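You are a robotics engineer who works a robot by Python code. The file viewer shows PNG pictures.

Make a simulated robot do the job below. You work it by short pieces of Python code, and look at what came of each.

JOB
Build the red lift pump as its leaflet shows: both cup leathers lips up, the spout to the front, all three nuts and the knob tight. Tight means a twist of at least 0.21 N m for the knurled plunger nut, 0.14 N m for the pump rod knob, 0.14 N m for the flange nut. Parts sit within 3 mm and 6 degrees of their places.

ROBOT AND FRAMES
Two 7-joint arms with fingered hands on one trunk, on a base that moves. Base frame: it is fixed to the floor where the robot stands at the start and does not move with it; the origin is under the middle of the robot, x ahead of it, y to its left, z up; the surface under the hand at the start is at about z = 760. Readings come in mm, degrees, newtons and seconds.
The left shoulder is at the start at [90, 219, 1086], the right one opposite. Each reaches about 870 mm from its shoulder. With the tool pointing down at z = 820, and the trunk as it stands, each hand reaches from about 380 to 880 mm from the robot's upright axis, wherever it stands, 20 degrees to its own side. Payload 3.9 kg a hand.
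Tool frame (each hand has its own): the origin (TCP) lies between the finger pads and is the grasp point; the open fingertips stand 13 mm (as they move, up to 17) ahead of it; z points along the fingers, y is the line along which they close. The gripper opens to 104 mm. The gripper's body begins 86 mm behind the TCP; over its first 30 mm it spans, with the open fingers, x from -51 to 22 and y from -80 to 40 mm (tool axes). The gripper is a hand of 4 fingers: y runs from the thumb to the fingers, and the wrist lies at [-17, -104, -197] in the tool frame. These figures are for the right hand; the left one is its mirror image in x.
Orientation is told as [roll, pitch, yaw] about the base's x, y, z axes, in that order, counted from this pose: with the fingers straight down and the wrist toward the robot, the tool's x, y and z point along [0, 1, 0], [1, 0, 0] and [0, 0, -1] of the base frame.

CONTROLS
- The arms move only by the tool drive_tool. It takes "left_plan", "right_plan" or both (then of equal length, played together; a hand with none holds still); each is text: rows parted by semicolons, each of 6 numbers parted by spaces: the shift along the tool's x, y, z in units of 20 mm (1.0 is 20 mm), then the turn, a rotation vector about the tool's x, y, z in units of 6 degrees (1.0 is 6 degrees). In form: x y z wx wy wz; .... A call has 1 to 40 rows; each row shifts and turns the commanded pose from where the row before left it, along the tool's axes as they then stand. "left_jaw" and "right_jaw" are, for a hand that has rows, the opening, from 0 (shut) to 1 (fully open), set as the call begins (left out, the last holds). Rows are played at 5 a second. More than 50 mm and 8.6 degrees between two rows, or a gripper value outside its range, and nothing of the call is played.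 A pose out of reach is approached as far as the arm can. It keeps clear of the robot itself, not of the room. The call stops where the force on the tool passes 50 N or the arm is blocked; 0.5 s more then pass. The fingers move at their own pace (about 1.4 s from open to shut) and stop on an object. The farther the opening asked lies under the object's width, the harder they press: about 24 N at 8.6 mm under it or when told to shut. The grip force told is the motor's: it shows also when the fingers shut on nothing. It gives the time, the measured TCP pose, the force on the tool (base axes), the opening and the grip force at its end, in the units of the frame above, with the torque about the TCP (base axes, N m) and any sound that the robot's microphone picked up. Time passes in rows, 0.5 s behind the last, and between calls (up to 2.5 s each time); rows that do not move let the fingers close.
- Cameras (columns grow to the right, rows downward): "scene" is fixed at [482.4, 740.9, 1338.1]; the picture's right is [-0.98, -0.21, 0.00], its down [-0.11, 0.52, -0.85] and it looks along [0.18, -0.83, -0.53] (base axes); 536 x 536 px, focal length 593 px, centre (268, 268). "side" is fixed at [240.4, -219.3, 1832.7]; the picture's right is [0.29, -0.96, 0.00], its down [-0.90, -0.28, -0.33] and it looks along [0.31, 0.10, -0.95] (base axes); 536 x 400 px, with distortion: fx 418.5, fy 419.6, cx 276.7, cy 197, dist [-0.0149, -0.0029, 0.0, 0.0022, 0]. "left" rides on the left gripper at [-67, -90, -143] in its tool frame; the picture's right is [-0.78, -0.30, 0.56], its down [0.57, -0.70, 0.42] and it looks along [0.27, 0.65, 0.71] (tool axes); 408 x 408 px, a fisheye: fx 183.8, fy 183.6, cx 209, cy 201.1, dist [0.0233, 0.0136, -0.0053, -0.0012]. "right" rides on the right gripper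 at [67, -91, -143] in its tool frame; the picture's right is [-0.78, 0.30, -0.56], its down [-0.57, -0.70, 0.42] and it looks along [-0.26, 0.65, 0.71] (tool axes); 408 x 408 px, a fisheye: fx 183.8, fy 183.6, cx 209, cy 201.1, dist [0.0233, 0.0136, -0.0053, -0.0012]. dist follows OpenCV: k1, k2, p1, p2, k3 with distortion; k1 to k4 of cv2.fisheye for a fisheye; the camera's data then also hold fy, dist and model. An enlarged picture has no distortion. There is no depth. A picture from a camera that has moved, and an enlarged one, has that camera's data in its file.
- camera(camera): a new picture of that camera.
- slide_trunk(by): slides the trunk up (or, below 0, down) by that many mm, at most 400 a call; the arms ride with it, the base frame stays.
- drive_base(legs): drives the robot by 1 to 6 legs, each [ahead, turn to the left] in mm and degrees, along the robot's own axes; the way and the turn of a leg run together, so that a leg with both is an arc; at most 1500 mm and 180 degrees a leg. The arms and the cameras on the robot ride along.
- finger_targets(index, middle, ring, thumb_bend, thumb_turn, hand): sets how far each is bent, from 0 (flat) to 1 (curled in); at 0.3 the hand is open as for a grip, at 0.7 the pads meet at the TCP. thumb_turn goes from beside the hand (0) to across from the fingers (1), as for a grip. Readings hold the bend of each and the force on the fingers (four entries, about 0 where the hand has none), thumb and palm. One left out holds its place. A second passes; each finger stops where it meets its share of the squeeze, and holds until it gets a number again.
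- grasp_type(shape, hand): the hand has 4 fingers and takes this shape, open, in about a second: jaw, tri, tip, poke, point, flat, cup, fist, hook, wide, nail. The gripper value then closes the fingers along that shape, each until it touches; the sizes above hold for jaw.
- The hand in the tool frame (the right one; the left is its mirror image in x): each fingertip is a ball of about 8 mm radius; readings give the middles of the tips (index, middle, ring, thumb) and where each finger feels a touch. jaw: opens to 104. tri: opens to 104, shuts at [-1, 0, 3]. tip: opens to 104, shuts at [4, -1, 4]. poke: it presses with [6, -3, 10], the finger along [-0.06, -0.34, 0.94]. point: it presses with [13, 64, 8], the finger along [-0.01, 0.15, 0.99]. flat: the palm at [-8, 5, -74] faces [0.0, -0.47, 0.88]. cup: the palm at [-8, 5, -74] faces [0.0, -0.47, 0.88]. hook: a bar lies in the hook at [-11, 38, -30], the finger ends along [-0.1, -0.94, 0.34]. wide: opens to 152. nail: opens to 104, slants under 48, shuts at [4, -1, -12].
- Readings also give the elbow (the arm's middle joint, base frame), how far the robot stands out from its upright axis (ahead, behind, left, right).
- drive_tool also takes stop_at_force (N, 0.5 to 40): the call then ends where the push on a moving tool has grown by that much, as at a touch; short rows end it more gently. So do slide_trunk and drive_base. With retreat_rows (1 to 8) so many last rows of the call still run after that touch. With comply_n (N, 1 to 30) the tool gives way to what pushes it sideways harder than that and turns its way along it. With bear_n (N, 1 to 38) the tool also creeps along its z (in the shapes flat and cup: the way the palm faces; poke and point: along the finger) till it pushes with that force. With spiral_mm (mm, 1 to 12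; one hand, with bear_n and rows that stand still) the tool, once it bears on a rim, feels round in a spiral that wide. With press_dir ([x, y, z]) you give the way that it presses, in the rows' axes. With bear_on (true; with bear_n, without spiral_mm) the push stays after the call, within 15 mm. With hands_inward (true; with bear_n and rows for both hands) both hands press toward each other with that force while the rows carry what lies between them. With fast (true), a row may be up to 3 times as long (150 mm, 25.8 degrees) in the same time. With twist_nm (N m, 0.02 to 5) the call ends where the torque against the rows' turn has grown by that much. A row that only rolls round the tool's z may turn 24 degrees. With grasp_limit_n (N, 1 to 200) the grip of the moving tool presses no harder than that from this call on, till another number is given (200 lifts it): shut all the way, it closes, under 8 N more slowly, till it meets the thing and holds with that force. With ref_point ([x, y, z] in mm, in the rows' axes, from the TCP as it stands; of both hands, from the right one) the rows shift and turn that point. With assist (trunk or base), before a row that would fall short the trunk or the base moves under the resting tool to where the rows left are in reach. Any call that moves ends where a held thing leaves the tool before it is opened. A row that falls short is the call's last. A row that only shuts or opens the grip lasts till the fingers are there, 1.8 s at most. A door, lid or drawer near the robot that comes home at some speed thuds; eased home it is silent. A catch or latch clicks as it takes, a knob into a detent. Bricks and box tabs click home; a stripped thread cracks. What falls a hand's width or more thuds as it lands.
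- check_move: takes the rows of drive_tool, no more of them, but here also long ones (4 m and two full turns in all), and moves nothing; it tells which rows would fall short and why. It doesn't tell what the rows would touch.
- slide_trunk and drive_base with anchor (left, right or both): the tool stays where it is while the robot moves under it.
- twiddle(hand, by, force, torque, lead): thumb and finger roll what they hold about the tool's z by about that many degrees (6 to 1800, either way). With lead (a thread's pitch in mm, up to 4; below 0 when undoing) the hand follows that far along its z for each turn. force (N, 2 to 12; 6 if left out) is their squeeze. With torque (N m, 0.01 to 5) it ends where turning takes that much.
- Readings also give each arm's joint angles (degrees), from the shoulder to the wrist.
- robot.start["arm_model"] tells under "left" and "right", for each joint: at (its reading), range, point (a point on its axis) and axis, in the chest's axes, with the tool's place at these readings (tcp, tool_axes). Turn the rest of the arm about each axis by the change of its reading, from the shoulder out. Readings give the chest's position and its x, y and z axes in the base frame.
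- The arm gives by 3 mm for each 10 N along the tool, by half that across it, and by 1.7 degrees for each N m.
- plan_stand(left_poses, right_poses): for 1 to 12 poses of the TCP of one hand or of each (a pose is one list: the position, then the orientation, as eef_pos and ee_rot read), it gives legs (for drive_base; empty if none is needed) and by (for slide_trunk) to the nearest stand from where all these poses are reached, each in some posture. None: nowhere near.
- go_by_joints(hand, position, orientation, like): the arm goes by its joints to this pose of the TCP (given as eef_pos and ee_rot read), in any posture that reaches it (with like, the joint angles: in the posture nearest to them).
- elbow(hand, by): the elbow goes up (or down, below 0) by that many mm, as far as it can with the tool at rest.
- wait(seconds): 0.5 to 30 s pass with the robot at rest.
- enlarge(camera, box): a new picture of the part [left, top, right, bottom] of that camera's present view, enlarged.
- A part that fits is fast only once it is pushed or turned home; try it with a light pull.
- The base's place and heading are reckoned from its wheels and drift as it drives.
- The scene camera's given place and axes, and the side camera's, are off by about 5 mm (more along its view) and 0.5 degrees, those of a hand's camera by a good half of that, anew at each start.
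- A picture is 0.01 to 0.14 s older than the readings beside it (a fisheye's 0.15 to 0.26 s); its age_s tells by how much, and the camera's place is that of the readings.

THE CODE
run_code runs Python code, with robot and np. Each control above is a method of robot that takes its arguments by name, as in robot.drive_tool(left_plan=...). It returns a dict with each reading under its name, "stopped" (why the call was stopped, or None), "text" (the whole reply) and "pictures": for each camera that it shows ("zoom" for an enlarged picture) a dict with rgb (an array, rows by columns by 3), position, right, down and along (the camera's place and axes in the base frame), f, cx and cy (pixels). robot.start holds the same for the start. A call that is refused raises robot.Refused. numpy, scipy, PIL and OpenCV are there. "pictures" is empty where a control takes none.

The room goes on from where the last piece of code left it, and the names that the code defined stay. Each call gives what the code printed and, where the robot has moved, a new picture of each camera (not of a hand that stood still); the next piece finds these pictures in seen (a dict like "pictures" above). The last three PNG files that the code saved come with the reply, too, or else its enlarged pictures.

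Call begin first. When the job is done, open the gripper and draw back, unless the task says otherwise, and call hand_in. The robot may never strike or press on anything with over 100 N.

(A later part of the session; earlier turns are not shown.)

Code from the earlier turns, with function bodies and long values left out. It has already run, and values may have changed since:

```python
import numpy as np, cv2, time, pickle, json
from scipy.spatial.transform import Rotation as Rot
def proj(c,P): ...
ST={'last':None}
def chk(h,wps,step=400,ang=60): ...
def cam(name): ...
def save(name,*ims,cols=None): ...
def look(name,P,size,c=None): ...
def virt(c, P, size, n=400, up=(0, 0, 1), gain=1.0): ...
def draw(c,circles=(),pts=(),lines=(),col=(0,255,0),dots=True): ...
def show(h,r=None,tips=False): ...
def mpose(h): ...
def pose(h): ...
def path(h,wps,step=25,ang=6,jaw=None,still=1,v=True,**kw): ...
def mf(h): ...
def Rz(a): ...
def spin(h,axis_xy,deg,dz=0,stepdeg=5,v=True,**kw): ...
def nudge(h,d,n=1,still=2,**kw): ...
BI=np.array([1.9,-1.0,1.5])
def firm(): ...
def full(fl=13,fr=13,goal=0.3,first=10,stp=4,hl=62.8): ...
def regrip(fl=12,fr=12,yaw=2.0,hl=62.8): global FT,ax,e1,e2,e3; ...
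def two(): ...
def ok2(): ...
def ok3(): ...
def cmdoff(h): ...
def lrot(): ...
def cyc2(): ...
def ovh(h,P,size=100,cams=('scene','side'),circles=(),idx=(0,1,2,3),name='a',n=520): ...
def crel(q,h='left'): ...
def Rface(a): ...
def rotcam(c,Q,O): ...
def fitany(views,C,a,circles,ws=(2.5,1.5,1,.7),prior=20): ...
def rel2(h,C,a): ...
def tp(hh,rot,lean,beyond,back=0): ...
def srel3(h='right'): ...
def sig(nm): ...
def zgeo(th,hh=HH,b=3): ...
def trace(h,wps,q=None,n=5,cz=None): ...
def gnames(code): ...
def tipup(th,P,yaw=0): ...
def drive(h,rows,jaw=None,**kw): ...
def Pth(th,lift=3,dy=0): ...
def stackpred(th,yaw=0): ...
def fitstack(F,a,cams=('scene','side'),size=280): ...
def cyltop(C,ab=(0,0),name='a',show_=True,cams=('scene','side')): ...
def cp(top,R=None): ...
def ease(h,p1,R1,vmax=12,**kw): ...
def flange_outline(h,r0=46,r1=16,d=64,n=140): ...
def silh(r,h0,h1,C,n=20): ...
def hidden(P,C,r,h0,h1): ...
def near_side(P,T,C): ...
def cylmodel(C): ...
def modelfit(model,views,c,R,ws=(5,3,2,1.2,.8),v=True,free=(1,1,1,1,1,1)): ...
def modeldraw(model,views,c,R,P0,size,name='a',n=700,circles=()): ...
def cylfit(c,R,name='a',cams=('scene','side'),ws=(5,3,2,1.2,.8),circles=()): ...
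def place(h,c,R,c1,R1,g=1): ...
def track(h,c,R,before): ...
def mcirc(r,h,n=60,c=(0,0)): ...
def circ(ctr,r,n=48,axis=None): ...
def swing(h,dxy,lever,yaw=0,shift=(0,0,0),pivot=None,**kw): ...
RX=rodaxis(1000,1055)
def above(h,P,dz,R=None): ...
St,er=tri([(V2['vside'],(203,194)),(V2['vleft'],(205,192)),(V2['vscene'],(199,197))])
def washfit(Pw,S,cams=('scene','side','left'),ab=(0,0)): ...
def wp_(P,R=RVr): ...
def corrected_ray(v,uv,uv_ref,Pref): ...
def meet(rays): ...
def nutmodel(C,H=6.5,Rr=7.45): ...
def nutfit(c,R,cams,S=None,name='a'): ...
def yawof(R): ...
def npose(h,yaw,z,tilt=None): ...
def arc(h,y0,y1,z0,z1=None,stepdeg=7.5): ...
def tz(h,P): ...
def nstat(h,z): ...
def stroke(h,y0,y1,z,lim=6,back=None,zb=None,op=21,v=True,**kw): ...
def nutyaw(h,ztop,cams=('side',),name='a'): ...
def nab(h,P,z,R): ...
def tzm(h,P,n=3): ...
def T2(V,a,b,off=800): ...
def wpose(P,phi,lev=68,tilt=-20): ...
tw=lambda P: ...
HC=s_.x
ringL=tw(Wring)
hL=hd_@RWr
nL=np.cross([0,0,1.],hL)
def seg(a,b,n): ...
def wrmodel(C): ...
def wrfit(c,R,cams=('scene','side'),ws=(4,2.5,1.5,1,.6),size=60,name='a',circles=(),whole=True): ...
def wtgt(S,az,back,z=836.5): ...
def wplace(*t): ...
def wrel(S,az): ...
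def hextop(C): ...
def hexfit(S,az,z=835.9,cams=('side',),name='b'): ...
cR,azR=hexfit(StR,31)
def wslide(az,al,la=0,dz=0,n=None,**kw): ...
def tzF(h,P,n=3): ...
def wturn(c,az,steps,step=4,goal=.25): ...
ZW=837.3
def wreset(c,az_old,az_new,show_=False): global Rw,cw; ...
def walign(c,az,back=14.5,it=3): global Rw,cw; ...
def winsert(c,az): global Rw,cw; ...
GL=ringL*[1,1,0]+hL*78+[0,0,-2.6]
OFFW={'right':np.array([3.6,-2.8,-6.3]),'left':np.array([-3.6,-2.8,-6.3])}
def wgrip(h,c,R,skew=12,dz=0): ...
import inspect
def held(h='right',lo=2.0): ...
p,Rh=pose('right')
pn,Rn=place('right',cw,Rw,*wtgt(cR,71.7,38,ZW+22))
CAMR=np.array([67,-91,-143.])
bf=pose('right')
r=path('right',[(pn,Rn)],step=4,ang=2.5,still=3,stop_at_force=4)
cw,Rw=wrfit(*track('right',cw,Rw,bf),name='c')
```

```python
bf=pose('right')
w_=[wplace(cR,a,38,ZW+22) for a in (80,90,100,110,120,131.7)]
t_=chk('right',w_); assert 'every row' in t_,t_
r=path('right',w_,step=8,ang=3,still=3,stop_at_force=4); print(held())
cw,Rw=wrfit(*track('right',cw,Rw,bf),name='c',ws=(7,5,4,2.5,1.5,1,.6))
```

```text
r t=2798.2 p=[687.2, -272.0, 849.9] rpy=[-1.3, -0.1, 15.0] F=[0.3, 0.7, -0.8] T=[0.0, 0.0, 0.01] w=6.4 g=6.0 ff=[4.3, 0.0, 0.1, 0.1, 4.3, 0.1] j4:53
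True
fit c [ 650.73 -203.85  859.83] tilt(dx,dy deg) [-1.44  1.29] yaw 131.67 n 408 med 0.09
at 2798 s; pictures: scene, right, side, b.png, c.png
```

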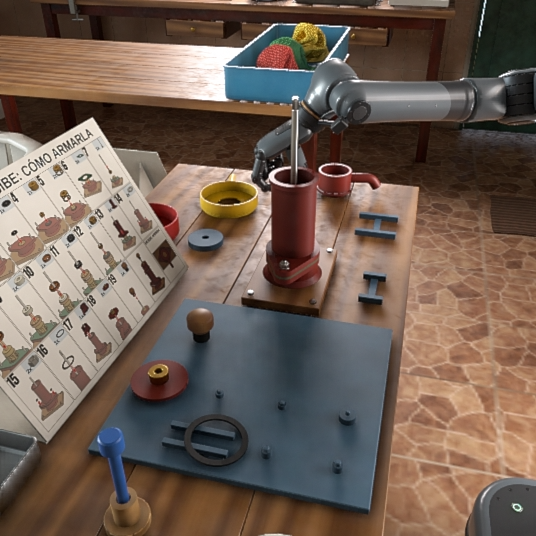

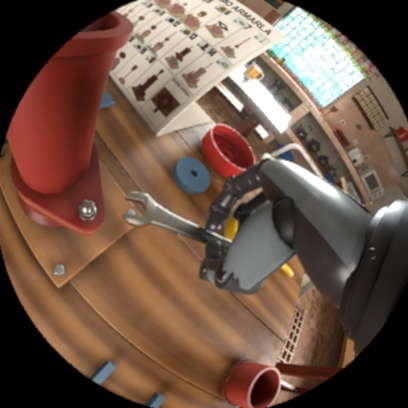

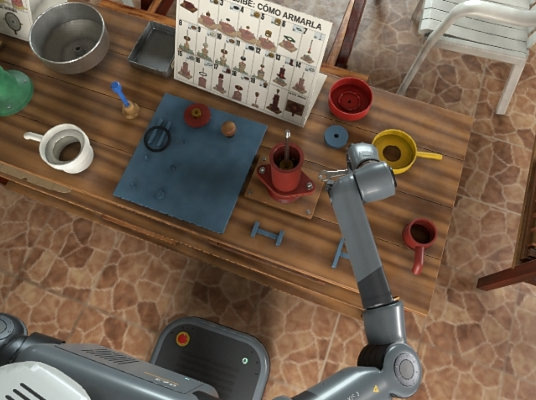

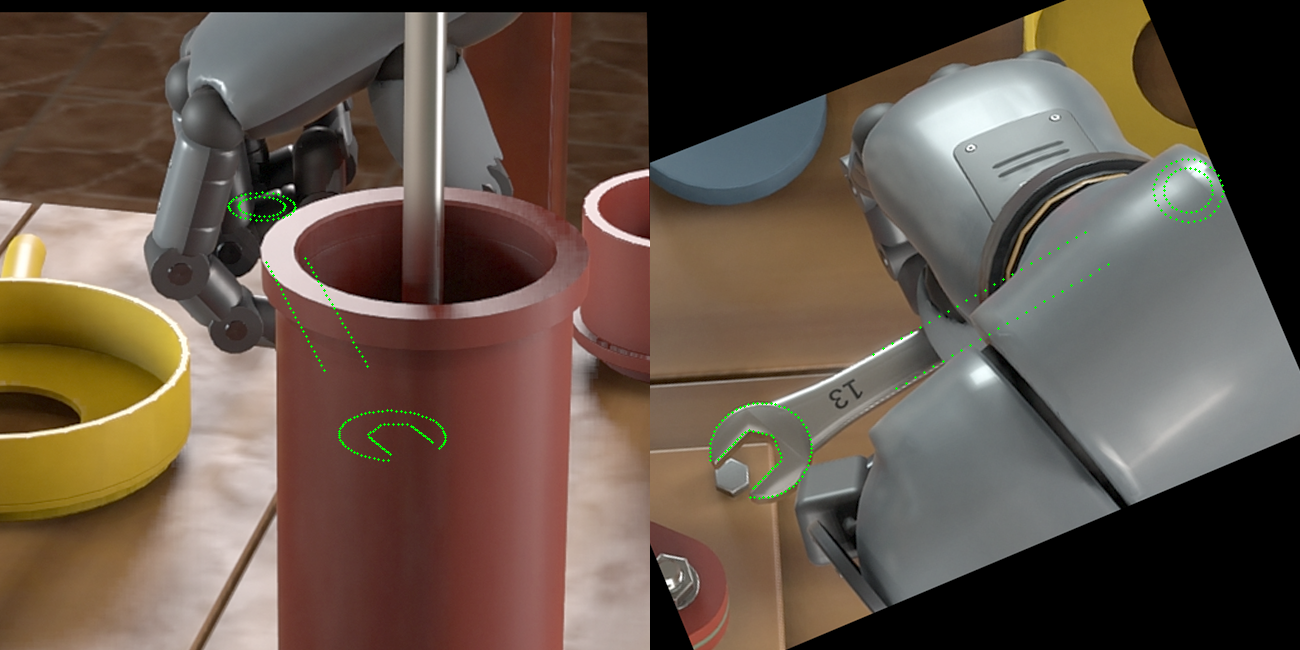

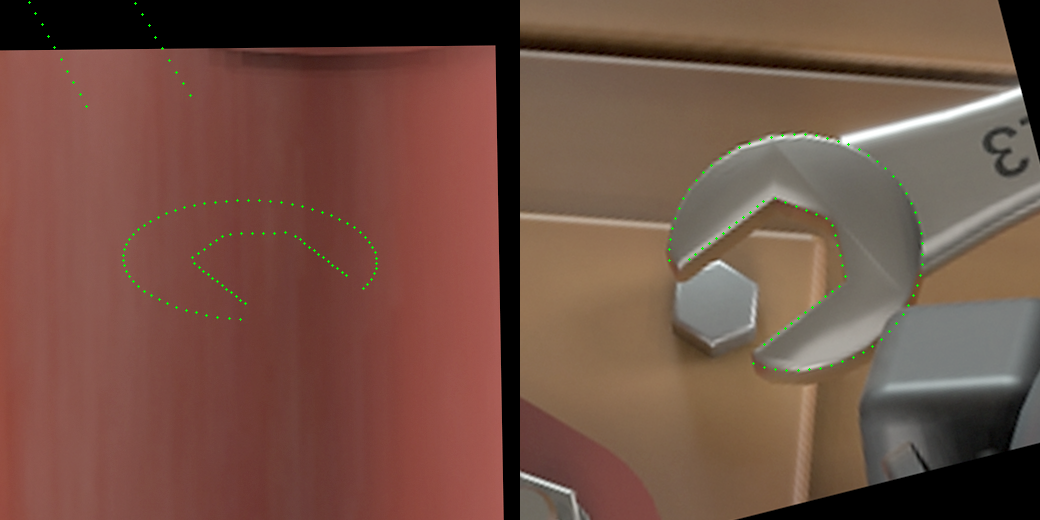

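```python
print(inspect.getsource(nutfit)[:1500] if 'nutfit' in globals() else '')
c2,R2=wrfit(cw,Rw,cams=('side','right'),name='c',ws=(5,4,2.5,1.5,1,.6))
cn,azn=hexfit(cR,11.7,cams=('side','right'),name='a')
```

```text
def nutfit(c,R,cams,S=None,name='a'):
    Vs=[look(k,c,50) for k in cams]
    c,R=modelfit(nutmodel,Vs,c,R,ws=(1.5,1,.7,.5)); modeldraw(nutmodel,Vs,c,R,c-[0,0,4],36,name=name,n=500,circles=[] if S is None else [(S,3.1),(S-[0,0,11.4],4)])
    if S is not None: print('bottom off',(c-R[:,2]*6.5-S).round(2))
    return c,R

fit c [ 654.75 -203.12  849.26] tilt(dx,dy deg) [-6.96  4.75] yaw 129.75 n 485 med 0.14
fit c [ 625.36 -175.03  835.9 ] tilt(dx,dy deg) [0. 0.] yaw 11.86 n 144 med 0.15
at 2798 s; pictures: b.png, c.png, a.png
```

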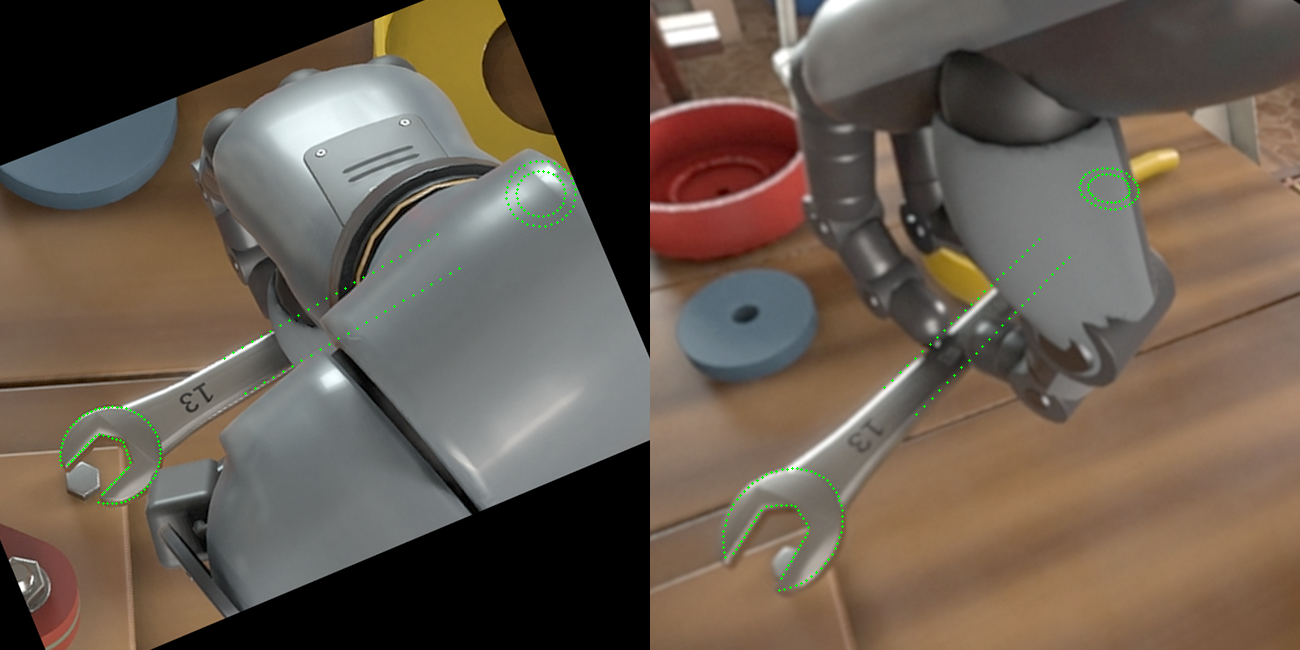

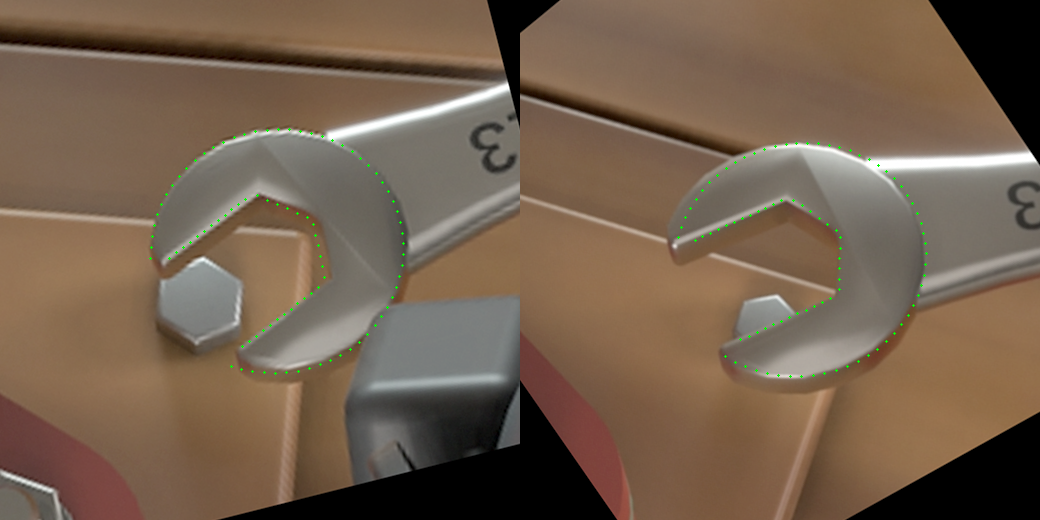

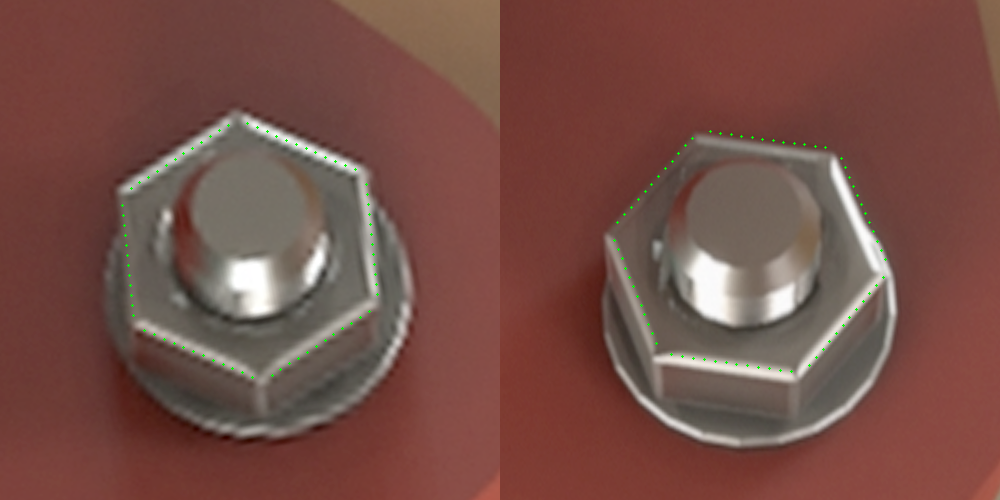

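```python
bf=pose('right')
w_=[wplace(cR,a,38,ZW+22) for a in (120,110,100)]+[place('right',cw,Rw,(600,-220,860),Rz(90)),place('right',cw,Rw,(578,-222,860),Rz(82))]
t_=chk('right',w_); assert 'every row' in t_,t_
r=path('right',w_,step=8,ang=3,still=3,stop_at_force=4); print(held())
cw,Rw=track('right',cw,Rw,bf)
M=cw+Rw@(ringL/2); Vs=[look(k,M,200) for k in ('scene','side')]
modeldraw(wrmodel,Vs,cw,Rw,M,190,name='a',n=750)
```

```text
r t=2804.7 p=[549.2, -295.4, 848.3] rpy=[0.5, 1.2, -34.5] F=[0.4, -0.1, -1.7] T=[-0.01, 0.03, 0.02] w=6.4 g=6.1 ff=[4.3, 0.0, 0.1, 0.0, 4.4, 0.0] j6:23
True
at 2805 s; pictures: scene, right, side, a.png
```

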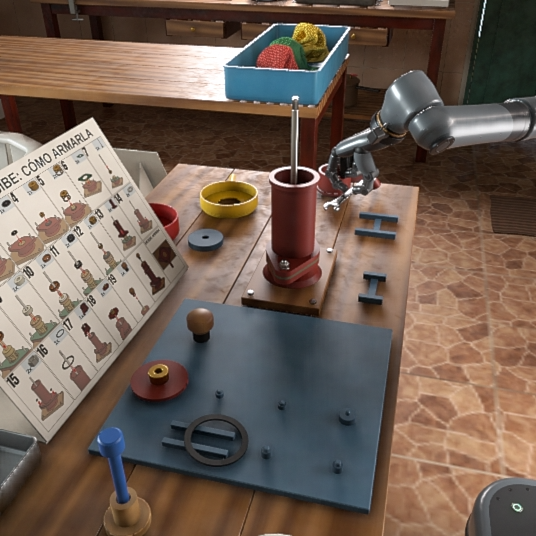

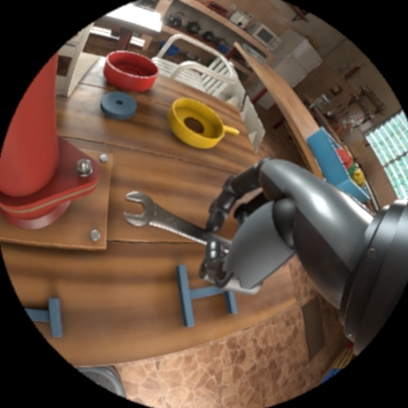

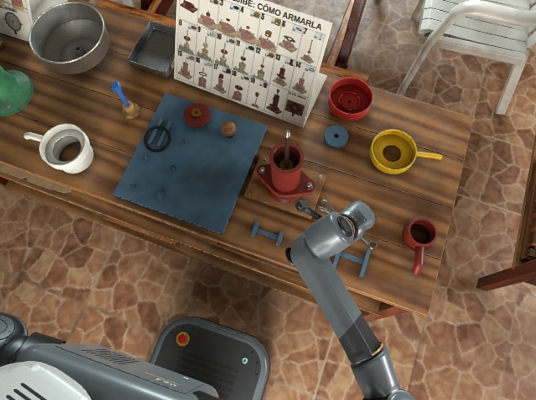

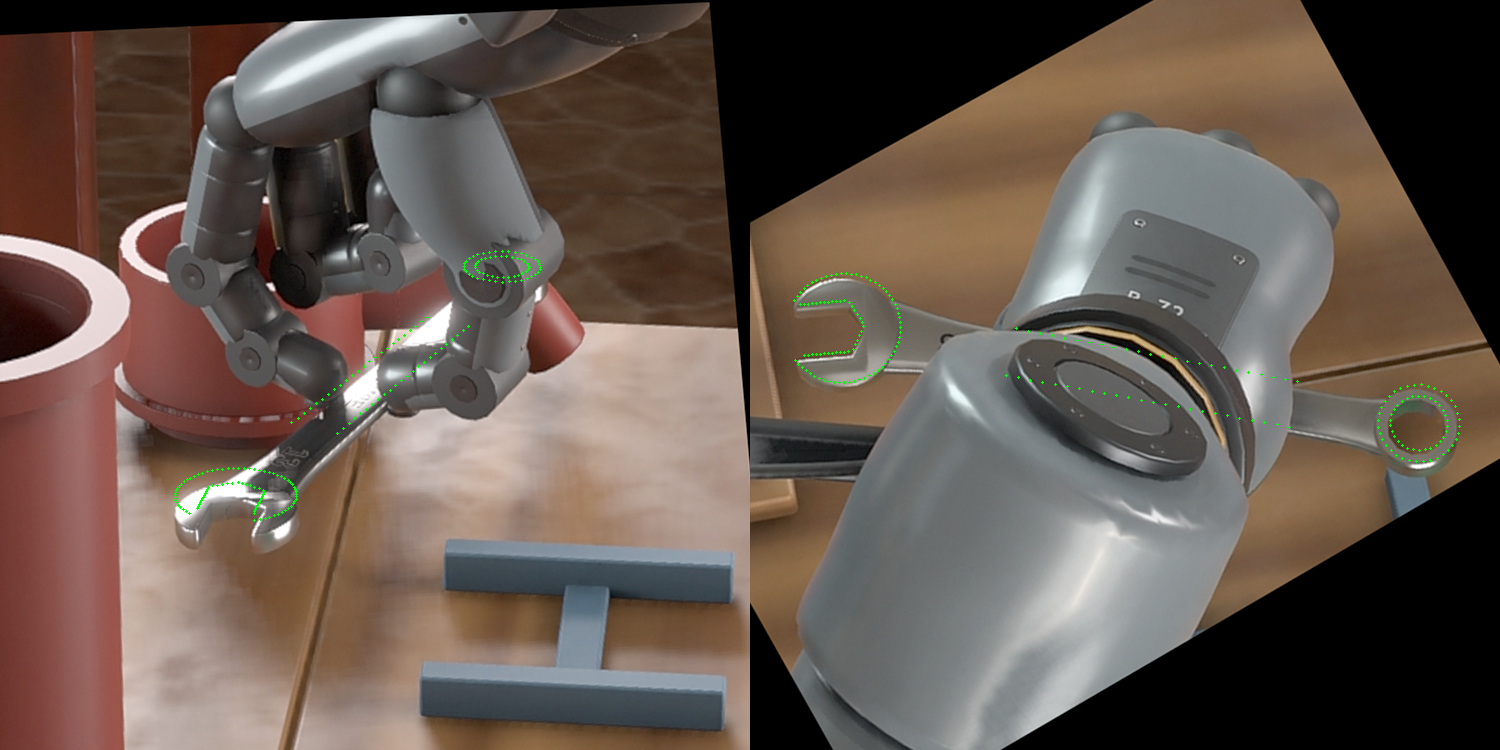

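```python
Q=Rot.from_rotvec(np.radians(2.0)*(Rw@nL)).as_matrix()
c_,R_=wrfit(cw-[0,0,4],Q@Rw,name='c',ws=(3,2.5,1.5,1,.6))
print('ring z',(c_+R_@ringL).round(1))
Vh=look('right',c_+R_@(ringL*.2),110)
modeldraw(wrmodel,[Vh],c_,R_,c_+R_@(ringL*.2),110,name='a',n=800)
```

```text
fit c [ 577.61 -222.86  856.28] tilt(dx,dy deg) [1.9  0.88] yaw 81.61 n 567 med 0.11
ring z [ 516.8 -360.5  862.1]
at 2805 s; pictures: b.png, c.png, a.png
```

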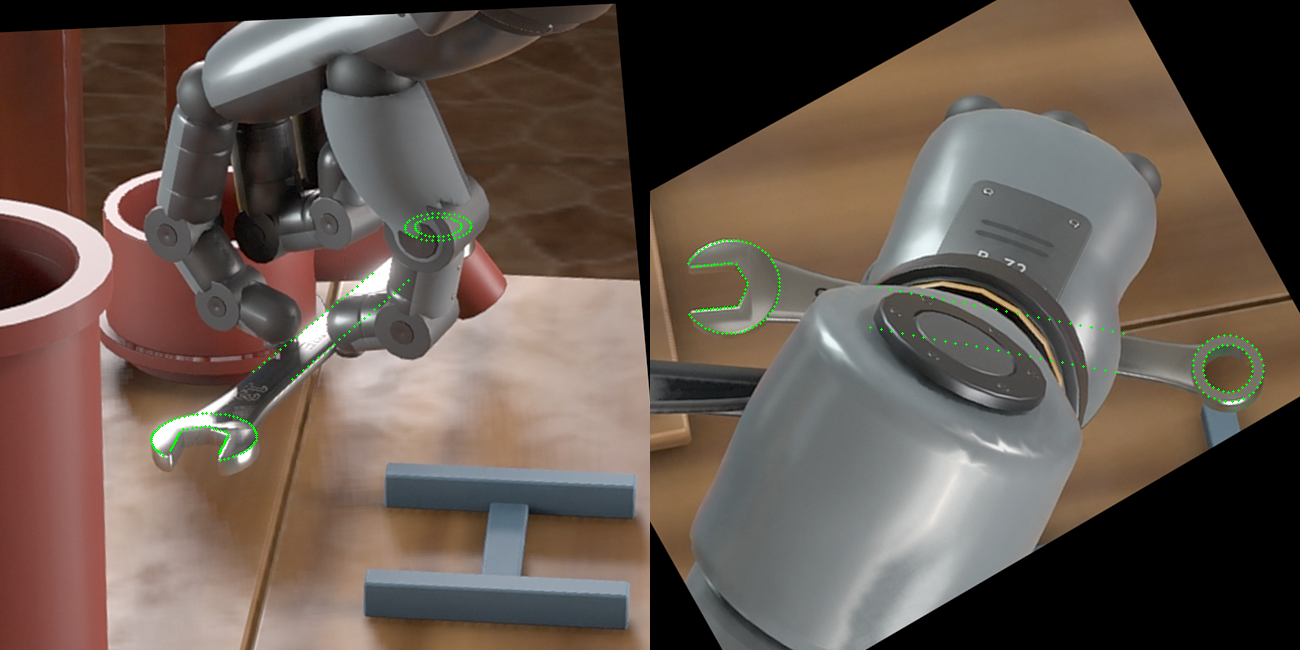

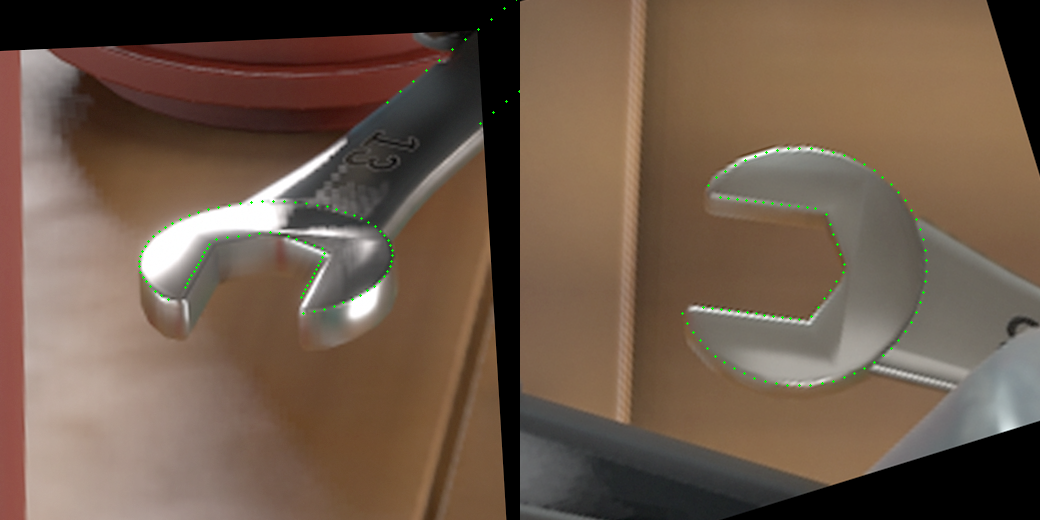

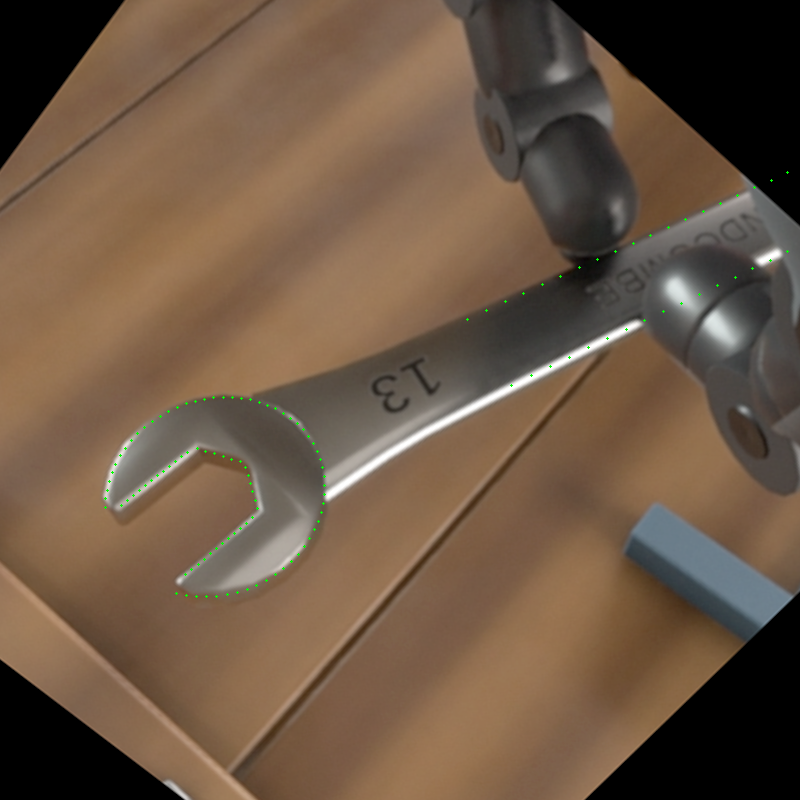

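```python
cw,Rw=c_,R_
bf=pose('right'); INH=(bf[1].T@(cw-bf[0]),bf[1].T@Rw); print(INH[0].round(1),pose('right')[0],mpose('right')[0])
w_=[place('right',cw,Rw,(600,-218,858),Rz(92))]+[wplace(cR,a,36,ZW+18) for a in (102,112,122,131.7)]+[wplace(cR,131.7,26,ZW+6),wplace(cR,131.7,19,ZW+.5)]
t_=chk('right',w_); assert 'every row' in t_,t_
r=path('right',w_,step=8,ang=3,still=3,stop_at_force=4); print(held())
cw,Rw=track('right',cw,Rw,bf); print(cw,pose('right')[0],mpose('right')[0])
def hfit(c,R,cams=('side',),ws=(2.5,1.5,1,.6),name='a',size=60,draw_=('side','right'),circles=()):
    Vs={k:look(k,c,60) for k in set(cams)|set(draw_)}
    c,R=modelfit(wrmodel,[Vs[k] for k in cams],c,R,ws,free=(1,1,0,0,0,1))
    modeldraw(wrmodel,[Vs[k] for k in draw_],c,R,c,size,name=name,n=600,circles=circles); return c,R
cw,Rw=hfit(cw,Rw); wrel(cR,131.7)
```

```text
[ 74.8 -17.7  -7.1] [ 549.62 -294.38  848.2 ] [ 549.2 -295.4  848.3]
r t=2812.2 p=[675.0, -255.1, 826.7] rpy=[2.3, 0.5, 15.6] F=[-0.1, -0.6, -0.1] T=[0.01, 0.01, -0.01] w=6.4 g=5.7 ff=[4.3, 0.0, 0.0, 0.0, 4.3, 0.1] j4:52
True
[ 638.09 -188.56  837.34] [ 675.09 -255.58  827.15] [ 675.  -255.1  826.7]
fit c [ 639.55 -188.69  837.34] tilt(dx,dy deg) [0.21 0.05] yaw 134.11 n 94 med 0.09
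rel along,lat,z [-19.56  -1.3  837.34] yaw err 2.41
at 2812 s; pictures: scene, right, side, a.png
```

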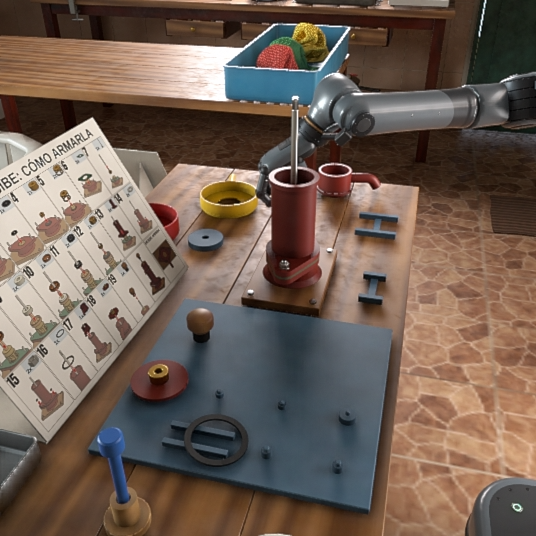

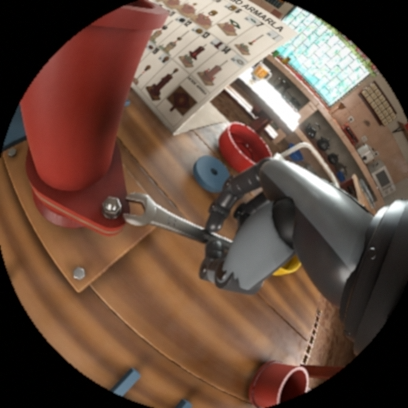

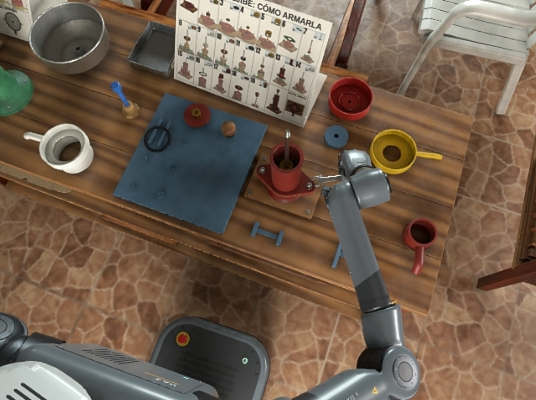

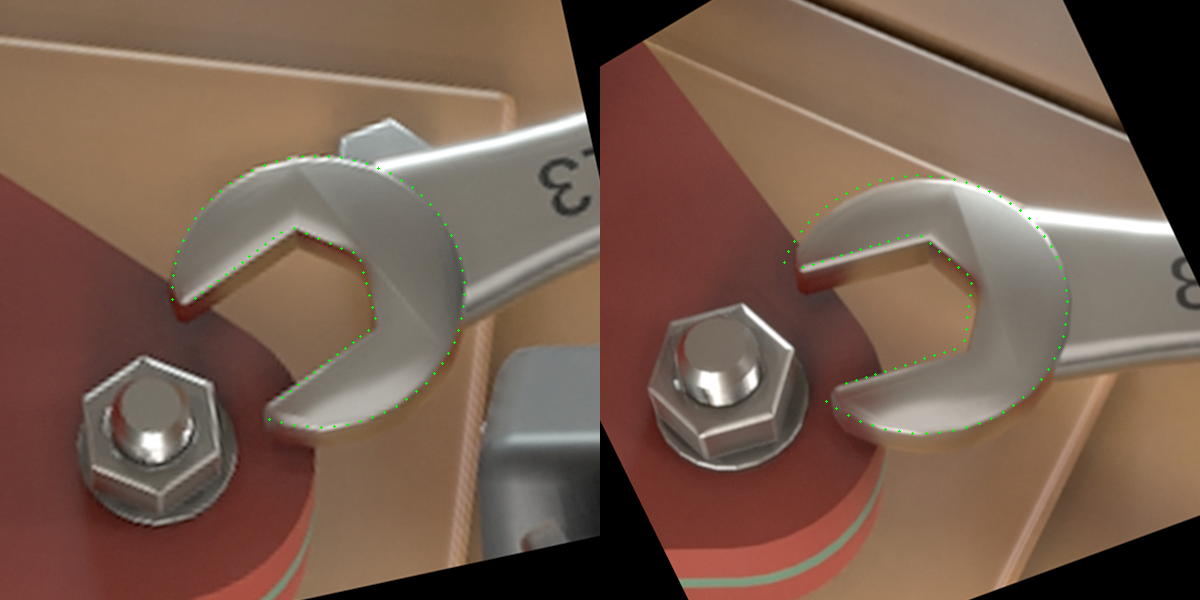

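```python
def relfit(S,azn,cams=('side','right'),name='a',zn=835.9,fitnut=True):
    out=[];ims=[]
    for k in cams:
        V=look(k,cw+Rw@(ringL*.15),110); V2=look(k,(cw+np.r_[S[:2],zn])/2,60)
        c,R=modelfit(wrmodel,[V,V2],cw,Rw,(2.5,1.5,1,.6),free=(1,1,0,0,0,1),v=False)
        n_,Rn_=modelfit(hextop,[V2],np.r_[S[:2],zn],Rz(azn),(1.5,1,.7,.5),free=(1,1,0,0,0,1),v=False) if fitnut else (np.r_[S[:2],zn],Rz(azn))
        d=Rz(yawof(Rn_)+60*round((yawof(R)-yawof(Rn_))/60)).T@(c-n_)
        print(k,'wrench',c.round(2),round(yawof(R),1),'nut',n_.round(2),round(yawof(Rn_),1),'rel',d.round(2),'dyaw',round((yawof(R)-yawof(Rn_)+30)%60-30,1))
        v=virt(V2,(c+n_)/2,56,560,gain=1.4); im=np.array(draw(v)).copy()
        for mod,cc,RR,col in((wrmodel,c,R,(0,255,0)),(hextop,n_,Rn_,(255,255,0))):
            for u in proj(v,cc+mod(RR.T@(V2['position']-cc))[0]@RR.T): cv2.circle(im,(int(u[0]),int(u[1])),1,col,-1)
        ims.append(im); out.append((c,R,n_,yawof(Rn_),d))
    save(name,*ims); return out
o=relfit(cR,11.7)
```

```text
side wrench [ 639.55 -188.66  837.34] 132.1 nut [ 625.53 -174.99  835.9 ] 11.7 rel [-19.53  -1.37   1.44] dyaw 0.4
right wrench [ 639.68 -189.14  837.34] 132.1 nut [ 625.79 -175.59  835.9 ] 11.7 rel [-19.36  -1.38   1.44] dyaw 0.4
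at 2812 s; pictures: a.png
```

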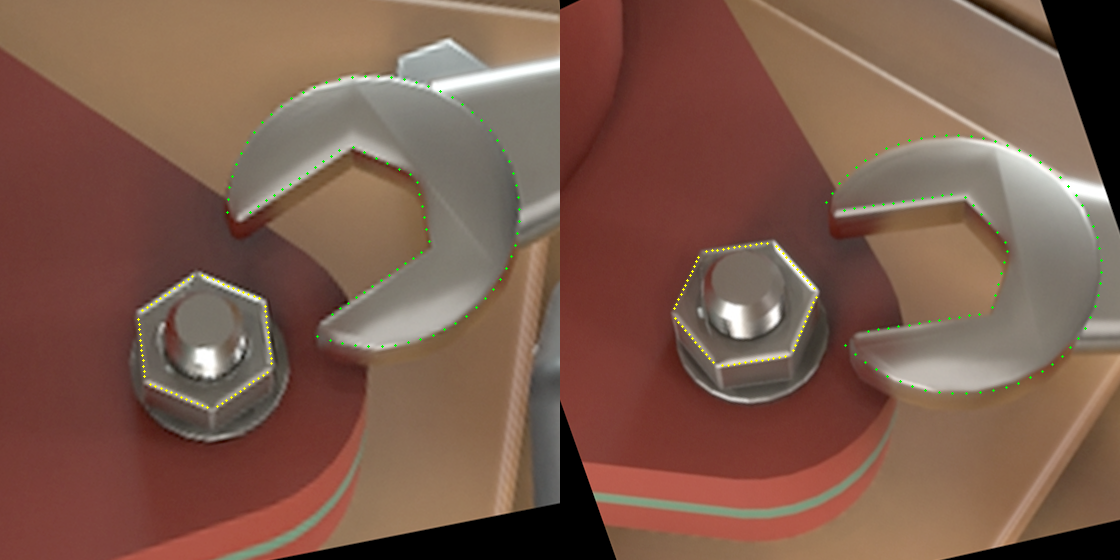

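```python
cw,Rw=o[0][0],o[0][1]
def wmove(az,al,la,dz=0,**kw):
    global cw,Rw
    bf=pose('right'); r=wslide(az,al,la,dz,**kw); cw,Rw=track('right',cw,Rw,bf); assert held(),'wrench lost'; return r
r=wmove(131.7,5,1.37,0,still=4,stop_at_force=2.5); print(r['stopped'],mf('right'))
o=relfit(cR,11.7); cw,Rw=o[0][0],o[0][1]
```

```text
None [0.06, 0.01, -0.73]
side wrench [ 635.06 -185.42  837.1 ] 132.2 nut [ 625.54 -174.99  835.9 ] 11.7 rel [-14.12  -0.18   1.2 ] dyaw 0.5
right wrench [ 634.48 -184.59  837.1 ] 132.2 nut [ 625.15 -174.38  835.9 ] 11.7 rel [-13.83  -0.19   1.2 ] dyaw 0.5
at 2814 s; pictures: scene, right, side, a.png
```

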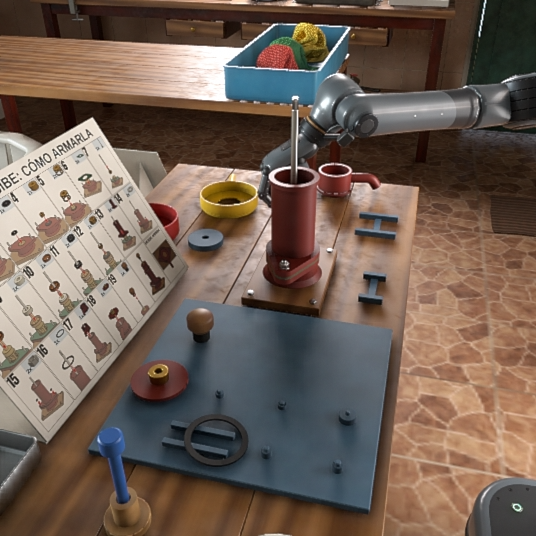

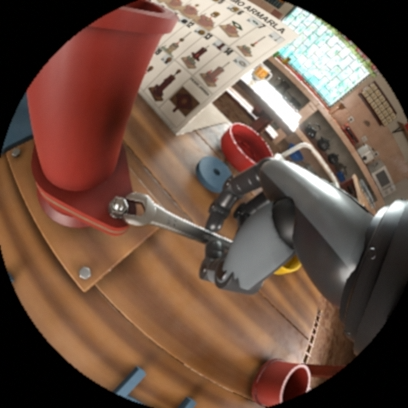

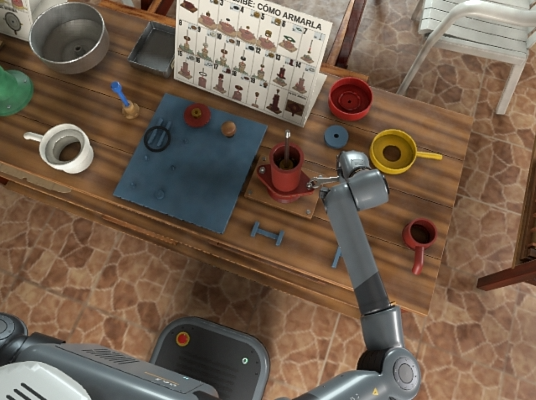

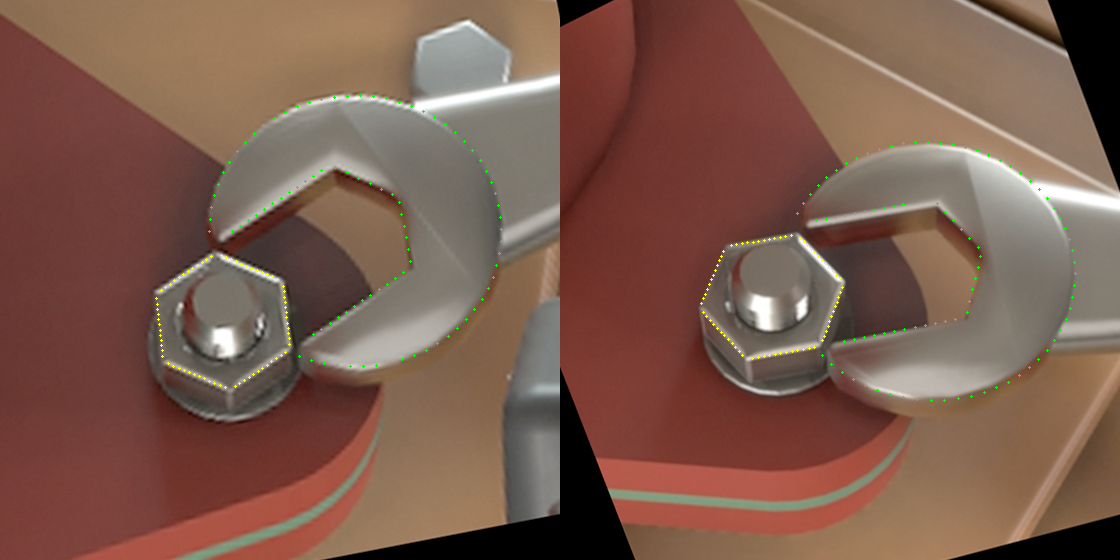

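```python
r=wmove(131.7,6,0.1,0,still=3,stop_at_force=2.5); print(r['stopped'],mf('right'))
if not r['stopped']:
    r=wmove(131.7,7.7,0,0,still=4,stop_at_force=2.5); print(r['stopped'],mf('right'))
o=relfit(cR,11.7); cw,Rw=o[0][0],o[0][1]
```

```text
None [0.17, -0.18, -0.67]
None [0.59, -0.49, -0.6]
side wrench [ 625.7  -174.99  837.36] 132.0 nut [ 625.35 -175.11  835.9 ] 12.0 rel [-0.15 -0.34  1.46] dyaw 0.1
right wrench [ 625.49 -174.54  837.36] 132.3 nut [ 625.28 -174.54  835.9 ] 12.1 rel [-0.14 -0.16  1.46] dyaw 0.2
at 2819 s; pictures: scene, right, side, a.png
```

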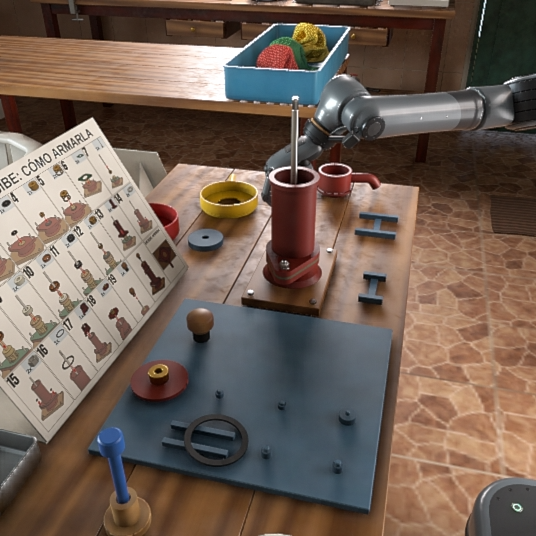

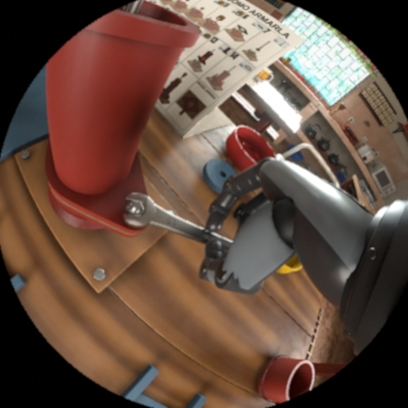

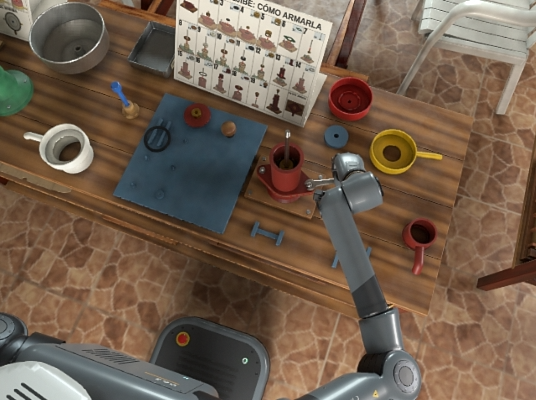

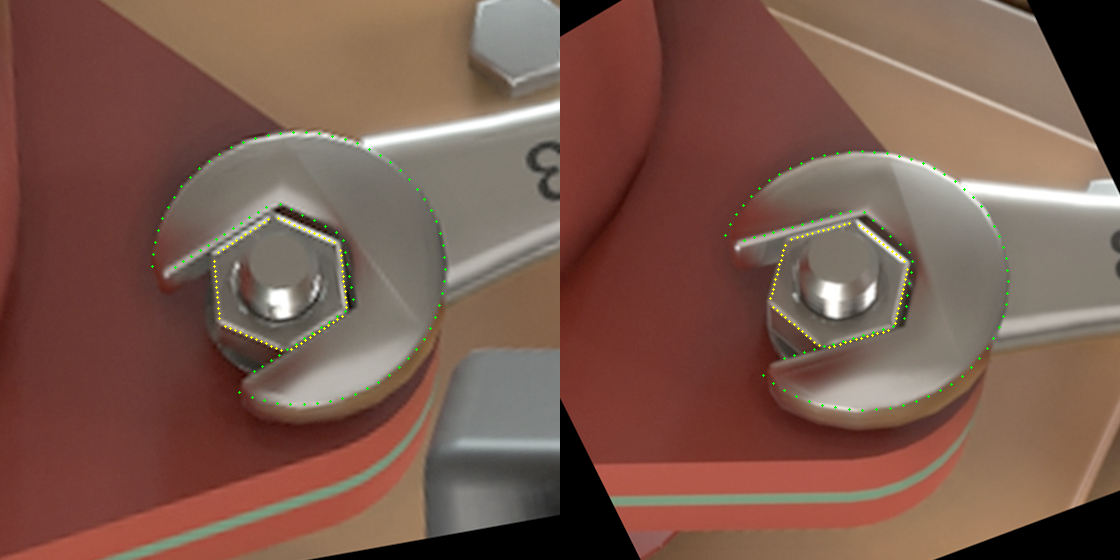

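```python
def wturn2(h,c,az,steps,step=4,goal=.12,T0=0.):
    global cw,Rw
    P=np.r_[c[:2],833]
    for k in range(steps):
        bf=pose(h)
        r=spin(h,c[:2]-BI[:2],-step,stepdeg=1,v=False,still=1,stop_at_force=6); T_,F_=tzF(h,P); az-=step
        cw,Rw=track(h,cw,Rw,bf)
        L=ST['last']; print(k,'hand az',round(az,1),'T',T_,F_,L[h+'_finger forces'],L[h+'_gripper_width'],r['stopped'] or '')
        if T_-T0>goal or r['stopped'] or not held(h,1.5): break
    return az
print(tzF('right',np.r_[cR[:2],833]))
az=wturn2('right',cR,132,6)
o=relfit(cR,az-120+2); cw,Rw=o[0][0],o[0][1]
```

```text
(-0.001, array([ 0.45, -0.83, -0.56]))
0 hand az 128 T 0.126 [ 1.97 -0.61 -0.76] [5.0, 0.0, 0.0, 0.1, 3.7, 0.0] 6.3 
side wrench [ 625.65 -175.01  837.5 ] 128.5 nut [ 625.39 -175.09  835.9 ] 10.5 rel [-0.1  -0.25  1.6 ] dyaw -2.0
right wrench [ 623.93 -174.05  837.5 ] 128.6 nut [ 624.81 -173.78  835.9 ] 9.4 rel [0.35 0.85 1.6 ] dyaw -0.7
at 2823 s; pictures: scene, right, side, a.png
```

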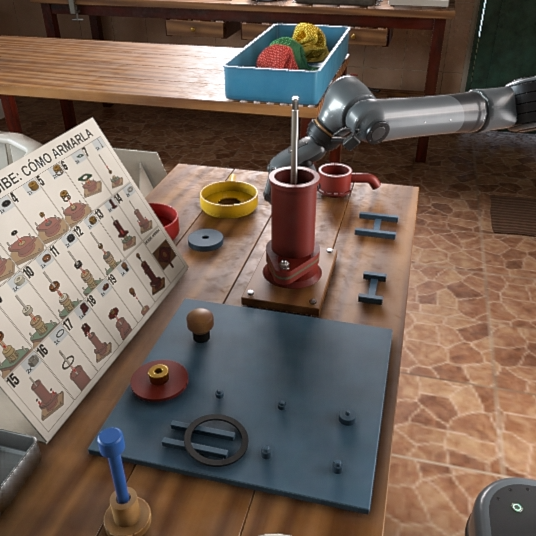

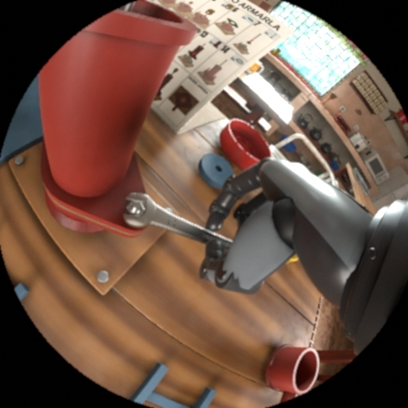

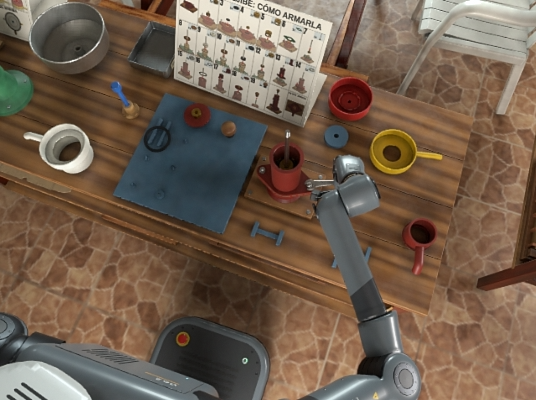

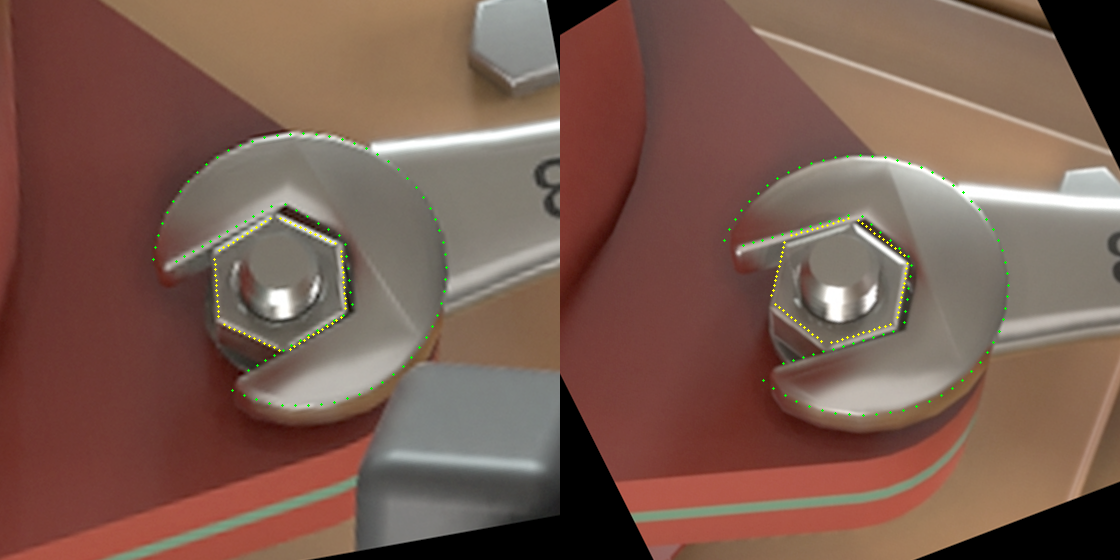

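```python
az=wturn2('right',cR,az,5,step=1,goal=.235)
o=relfit(cR,o[0][3]); cw,Rw=o[0][0],o[0][1]
```

```text
0 hand az 127 T 0.083 [ 1.1  -0.37 -0.58] [5.6, 0.0, 0.0, 0.0, 4.9, 0.0] 6.1 
1 hand az 126 T 0.088 [ 0.67  0.01 -0.93] [5.2, 0.0, 0.0, 0.0, 4.4, 0.0] 5.5 
2 hand az 125 T 0.109 [ 1.38  0.01 -0.47] [5.4, 0.0, 0.0, 0.1, 4.4, 0.0] 5.3 
3 hand az 124 T 0.08 [ 1.05 -0.25 -0.5 ] [5.2, 0.0, 0.1, 0.0, 4.4, 0.0] 5.3 
4 hand az 123 T 0.125 [ 1.3  -0.1  -0.53] [5.3, 0.0, 0.0, 0.0, 4.2, 0.0] 5.6 
side wrench [ 625.81 -175.06  837.32] 122.8 nut [ 625.41 -175.1   835.9 ] 5.4 rel [-0.2  -0.35  1.42] dyaw -2.6
right wrench [ 624.49 -174.8   837.32] 123.2 nut [ 624.41 -174.74  835.9 ] 4.0 rel [-0.09 -0.03  1.42] dyaw -0.8
at 2834 s; pictures: scene, right, side, a.png
```

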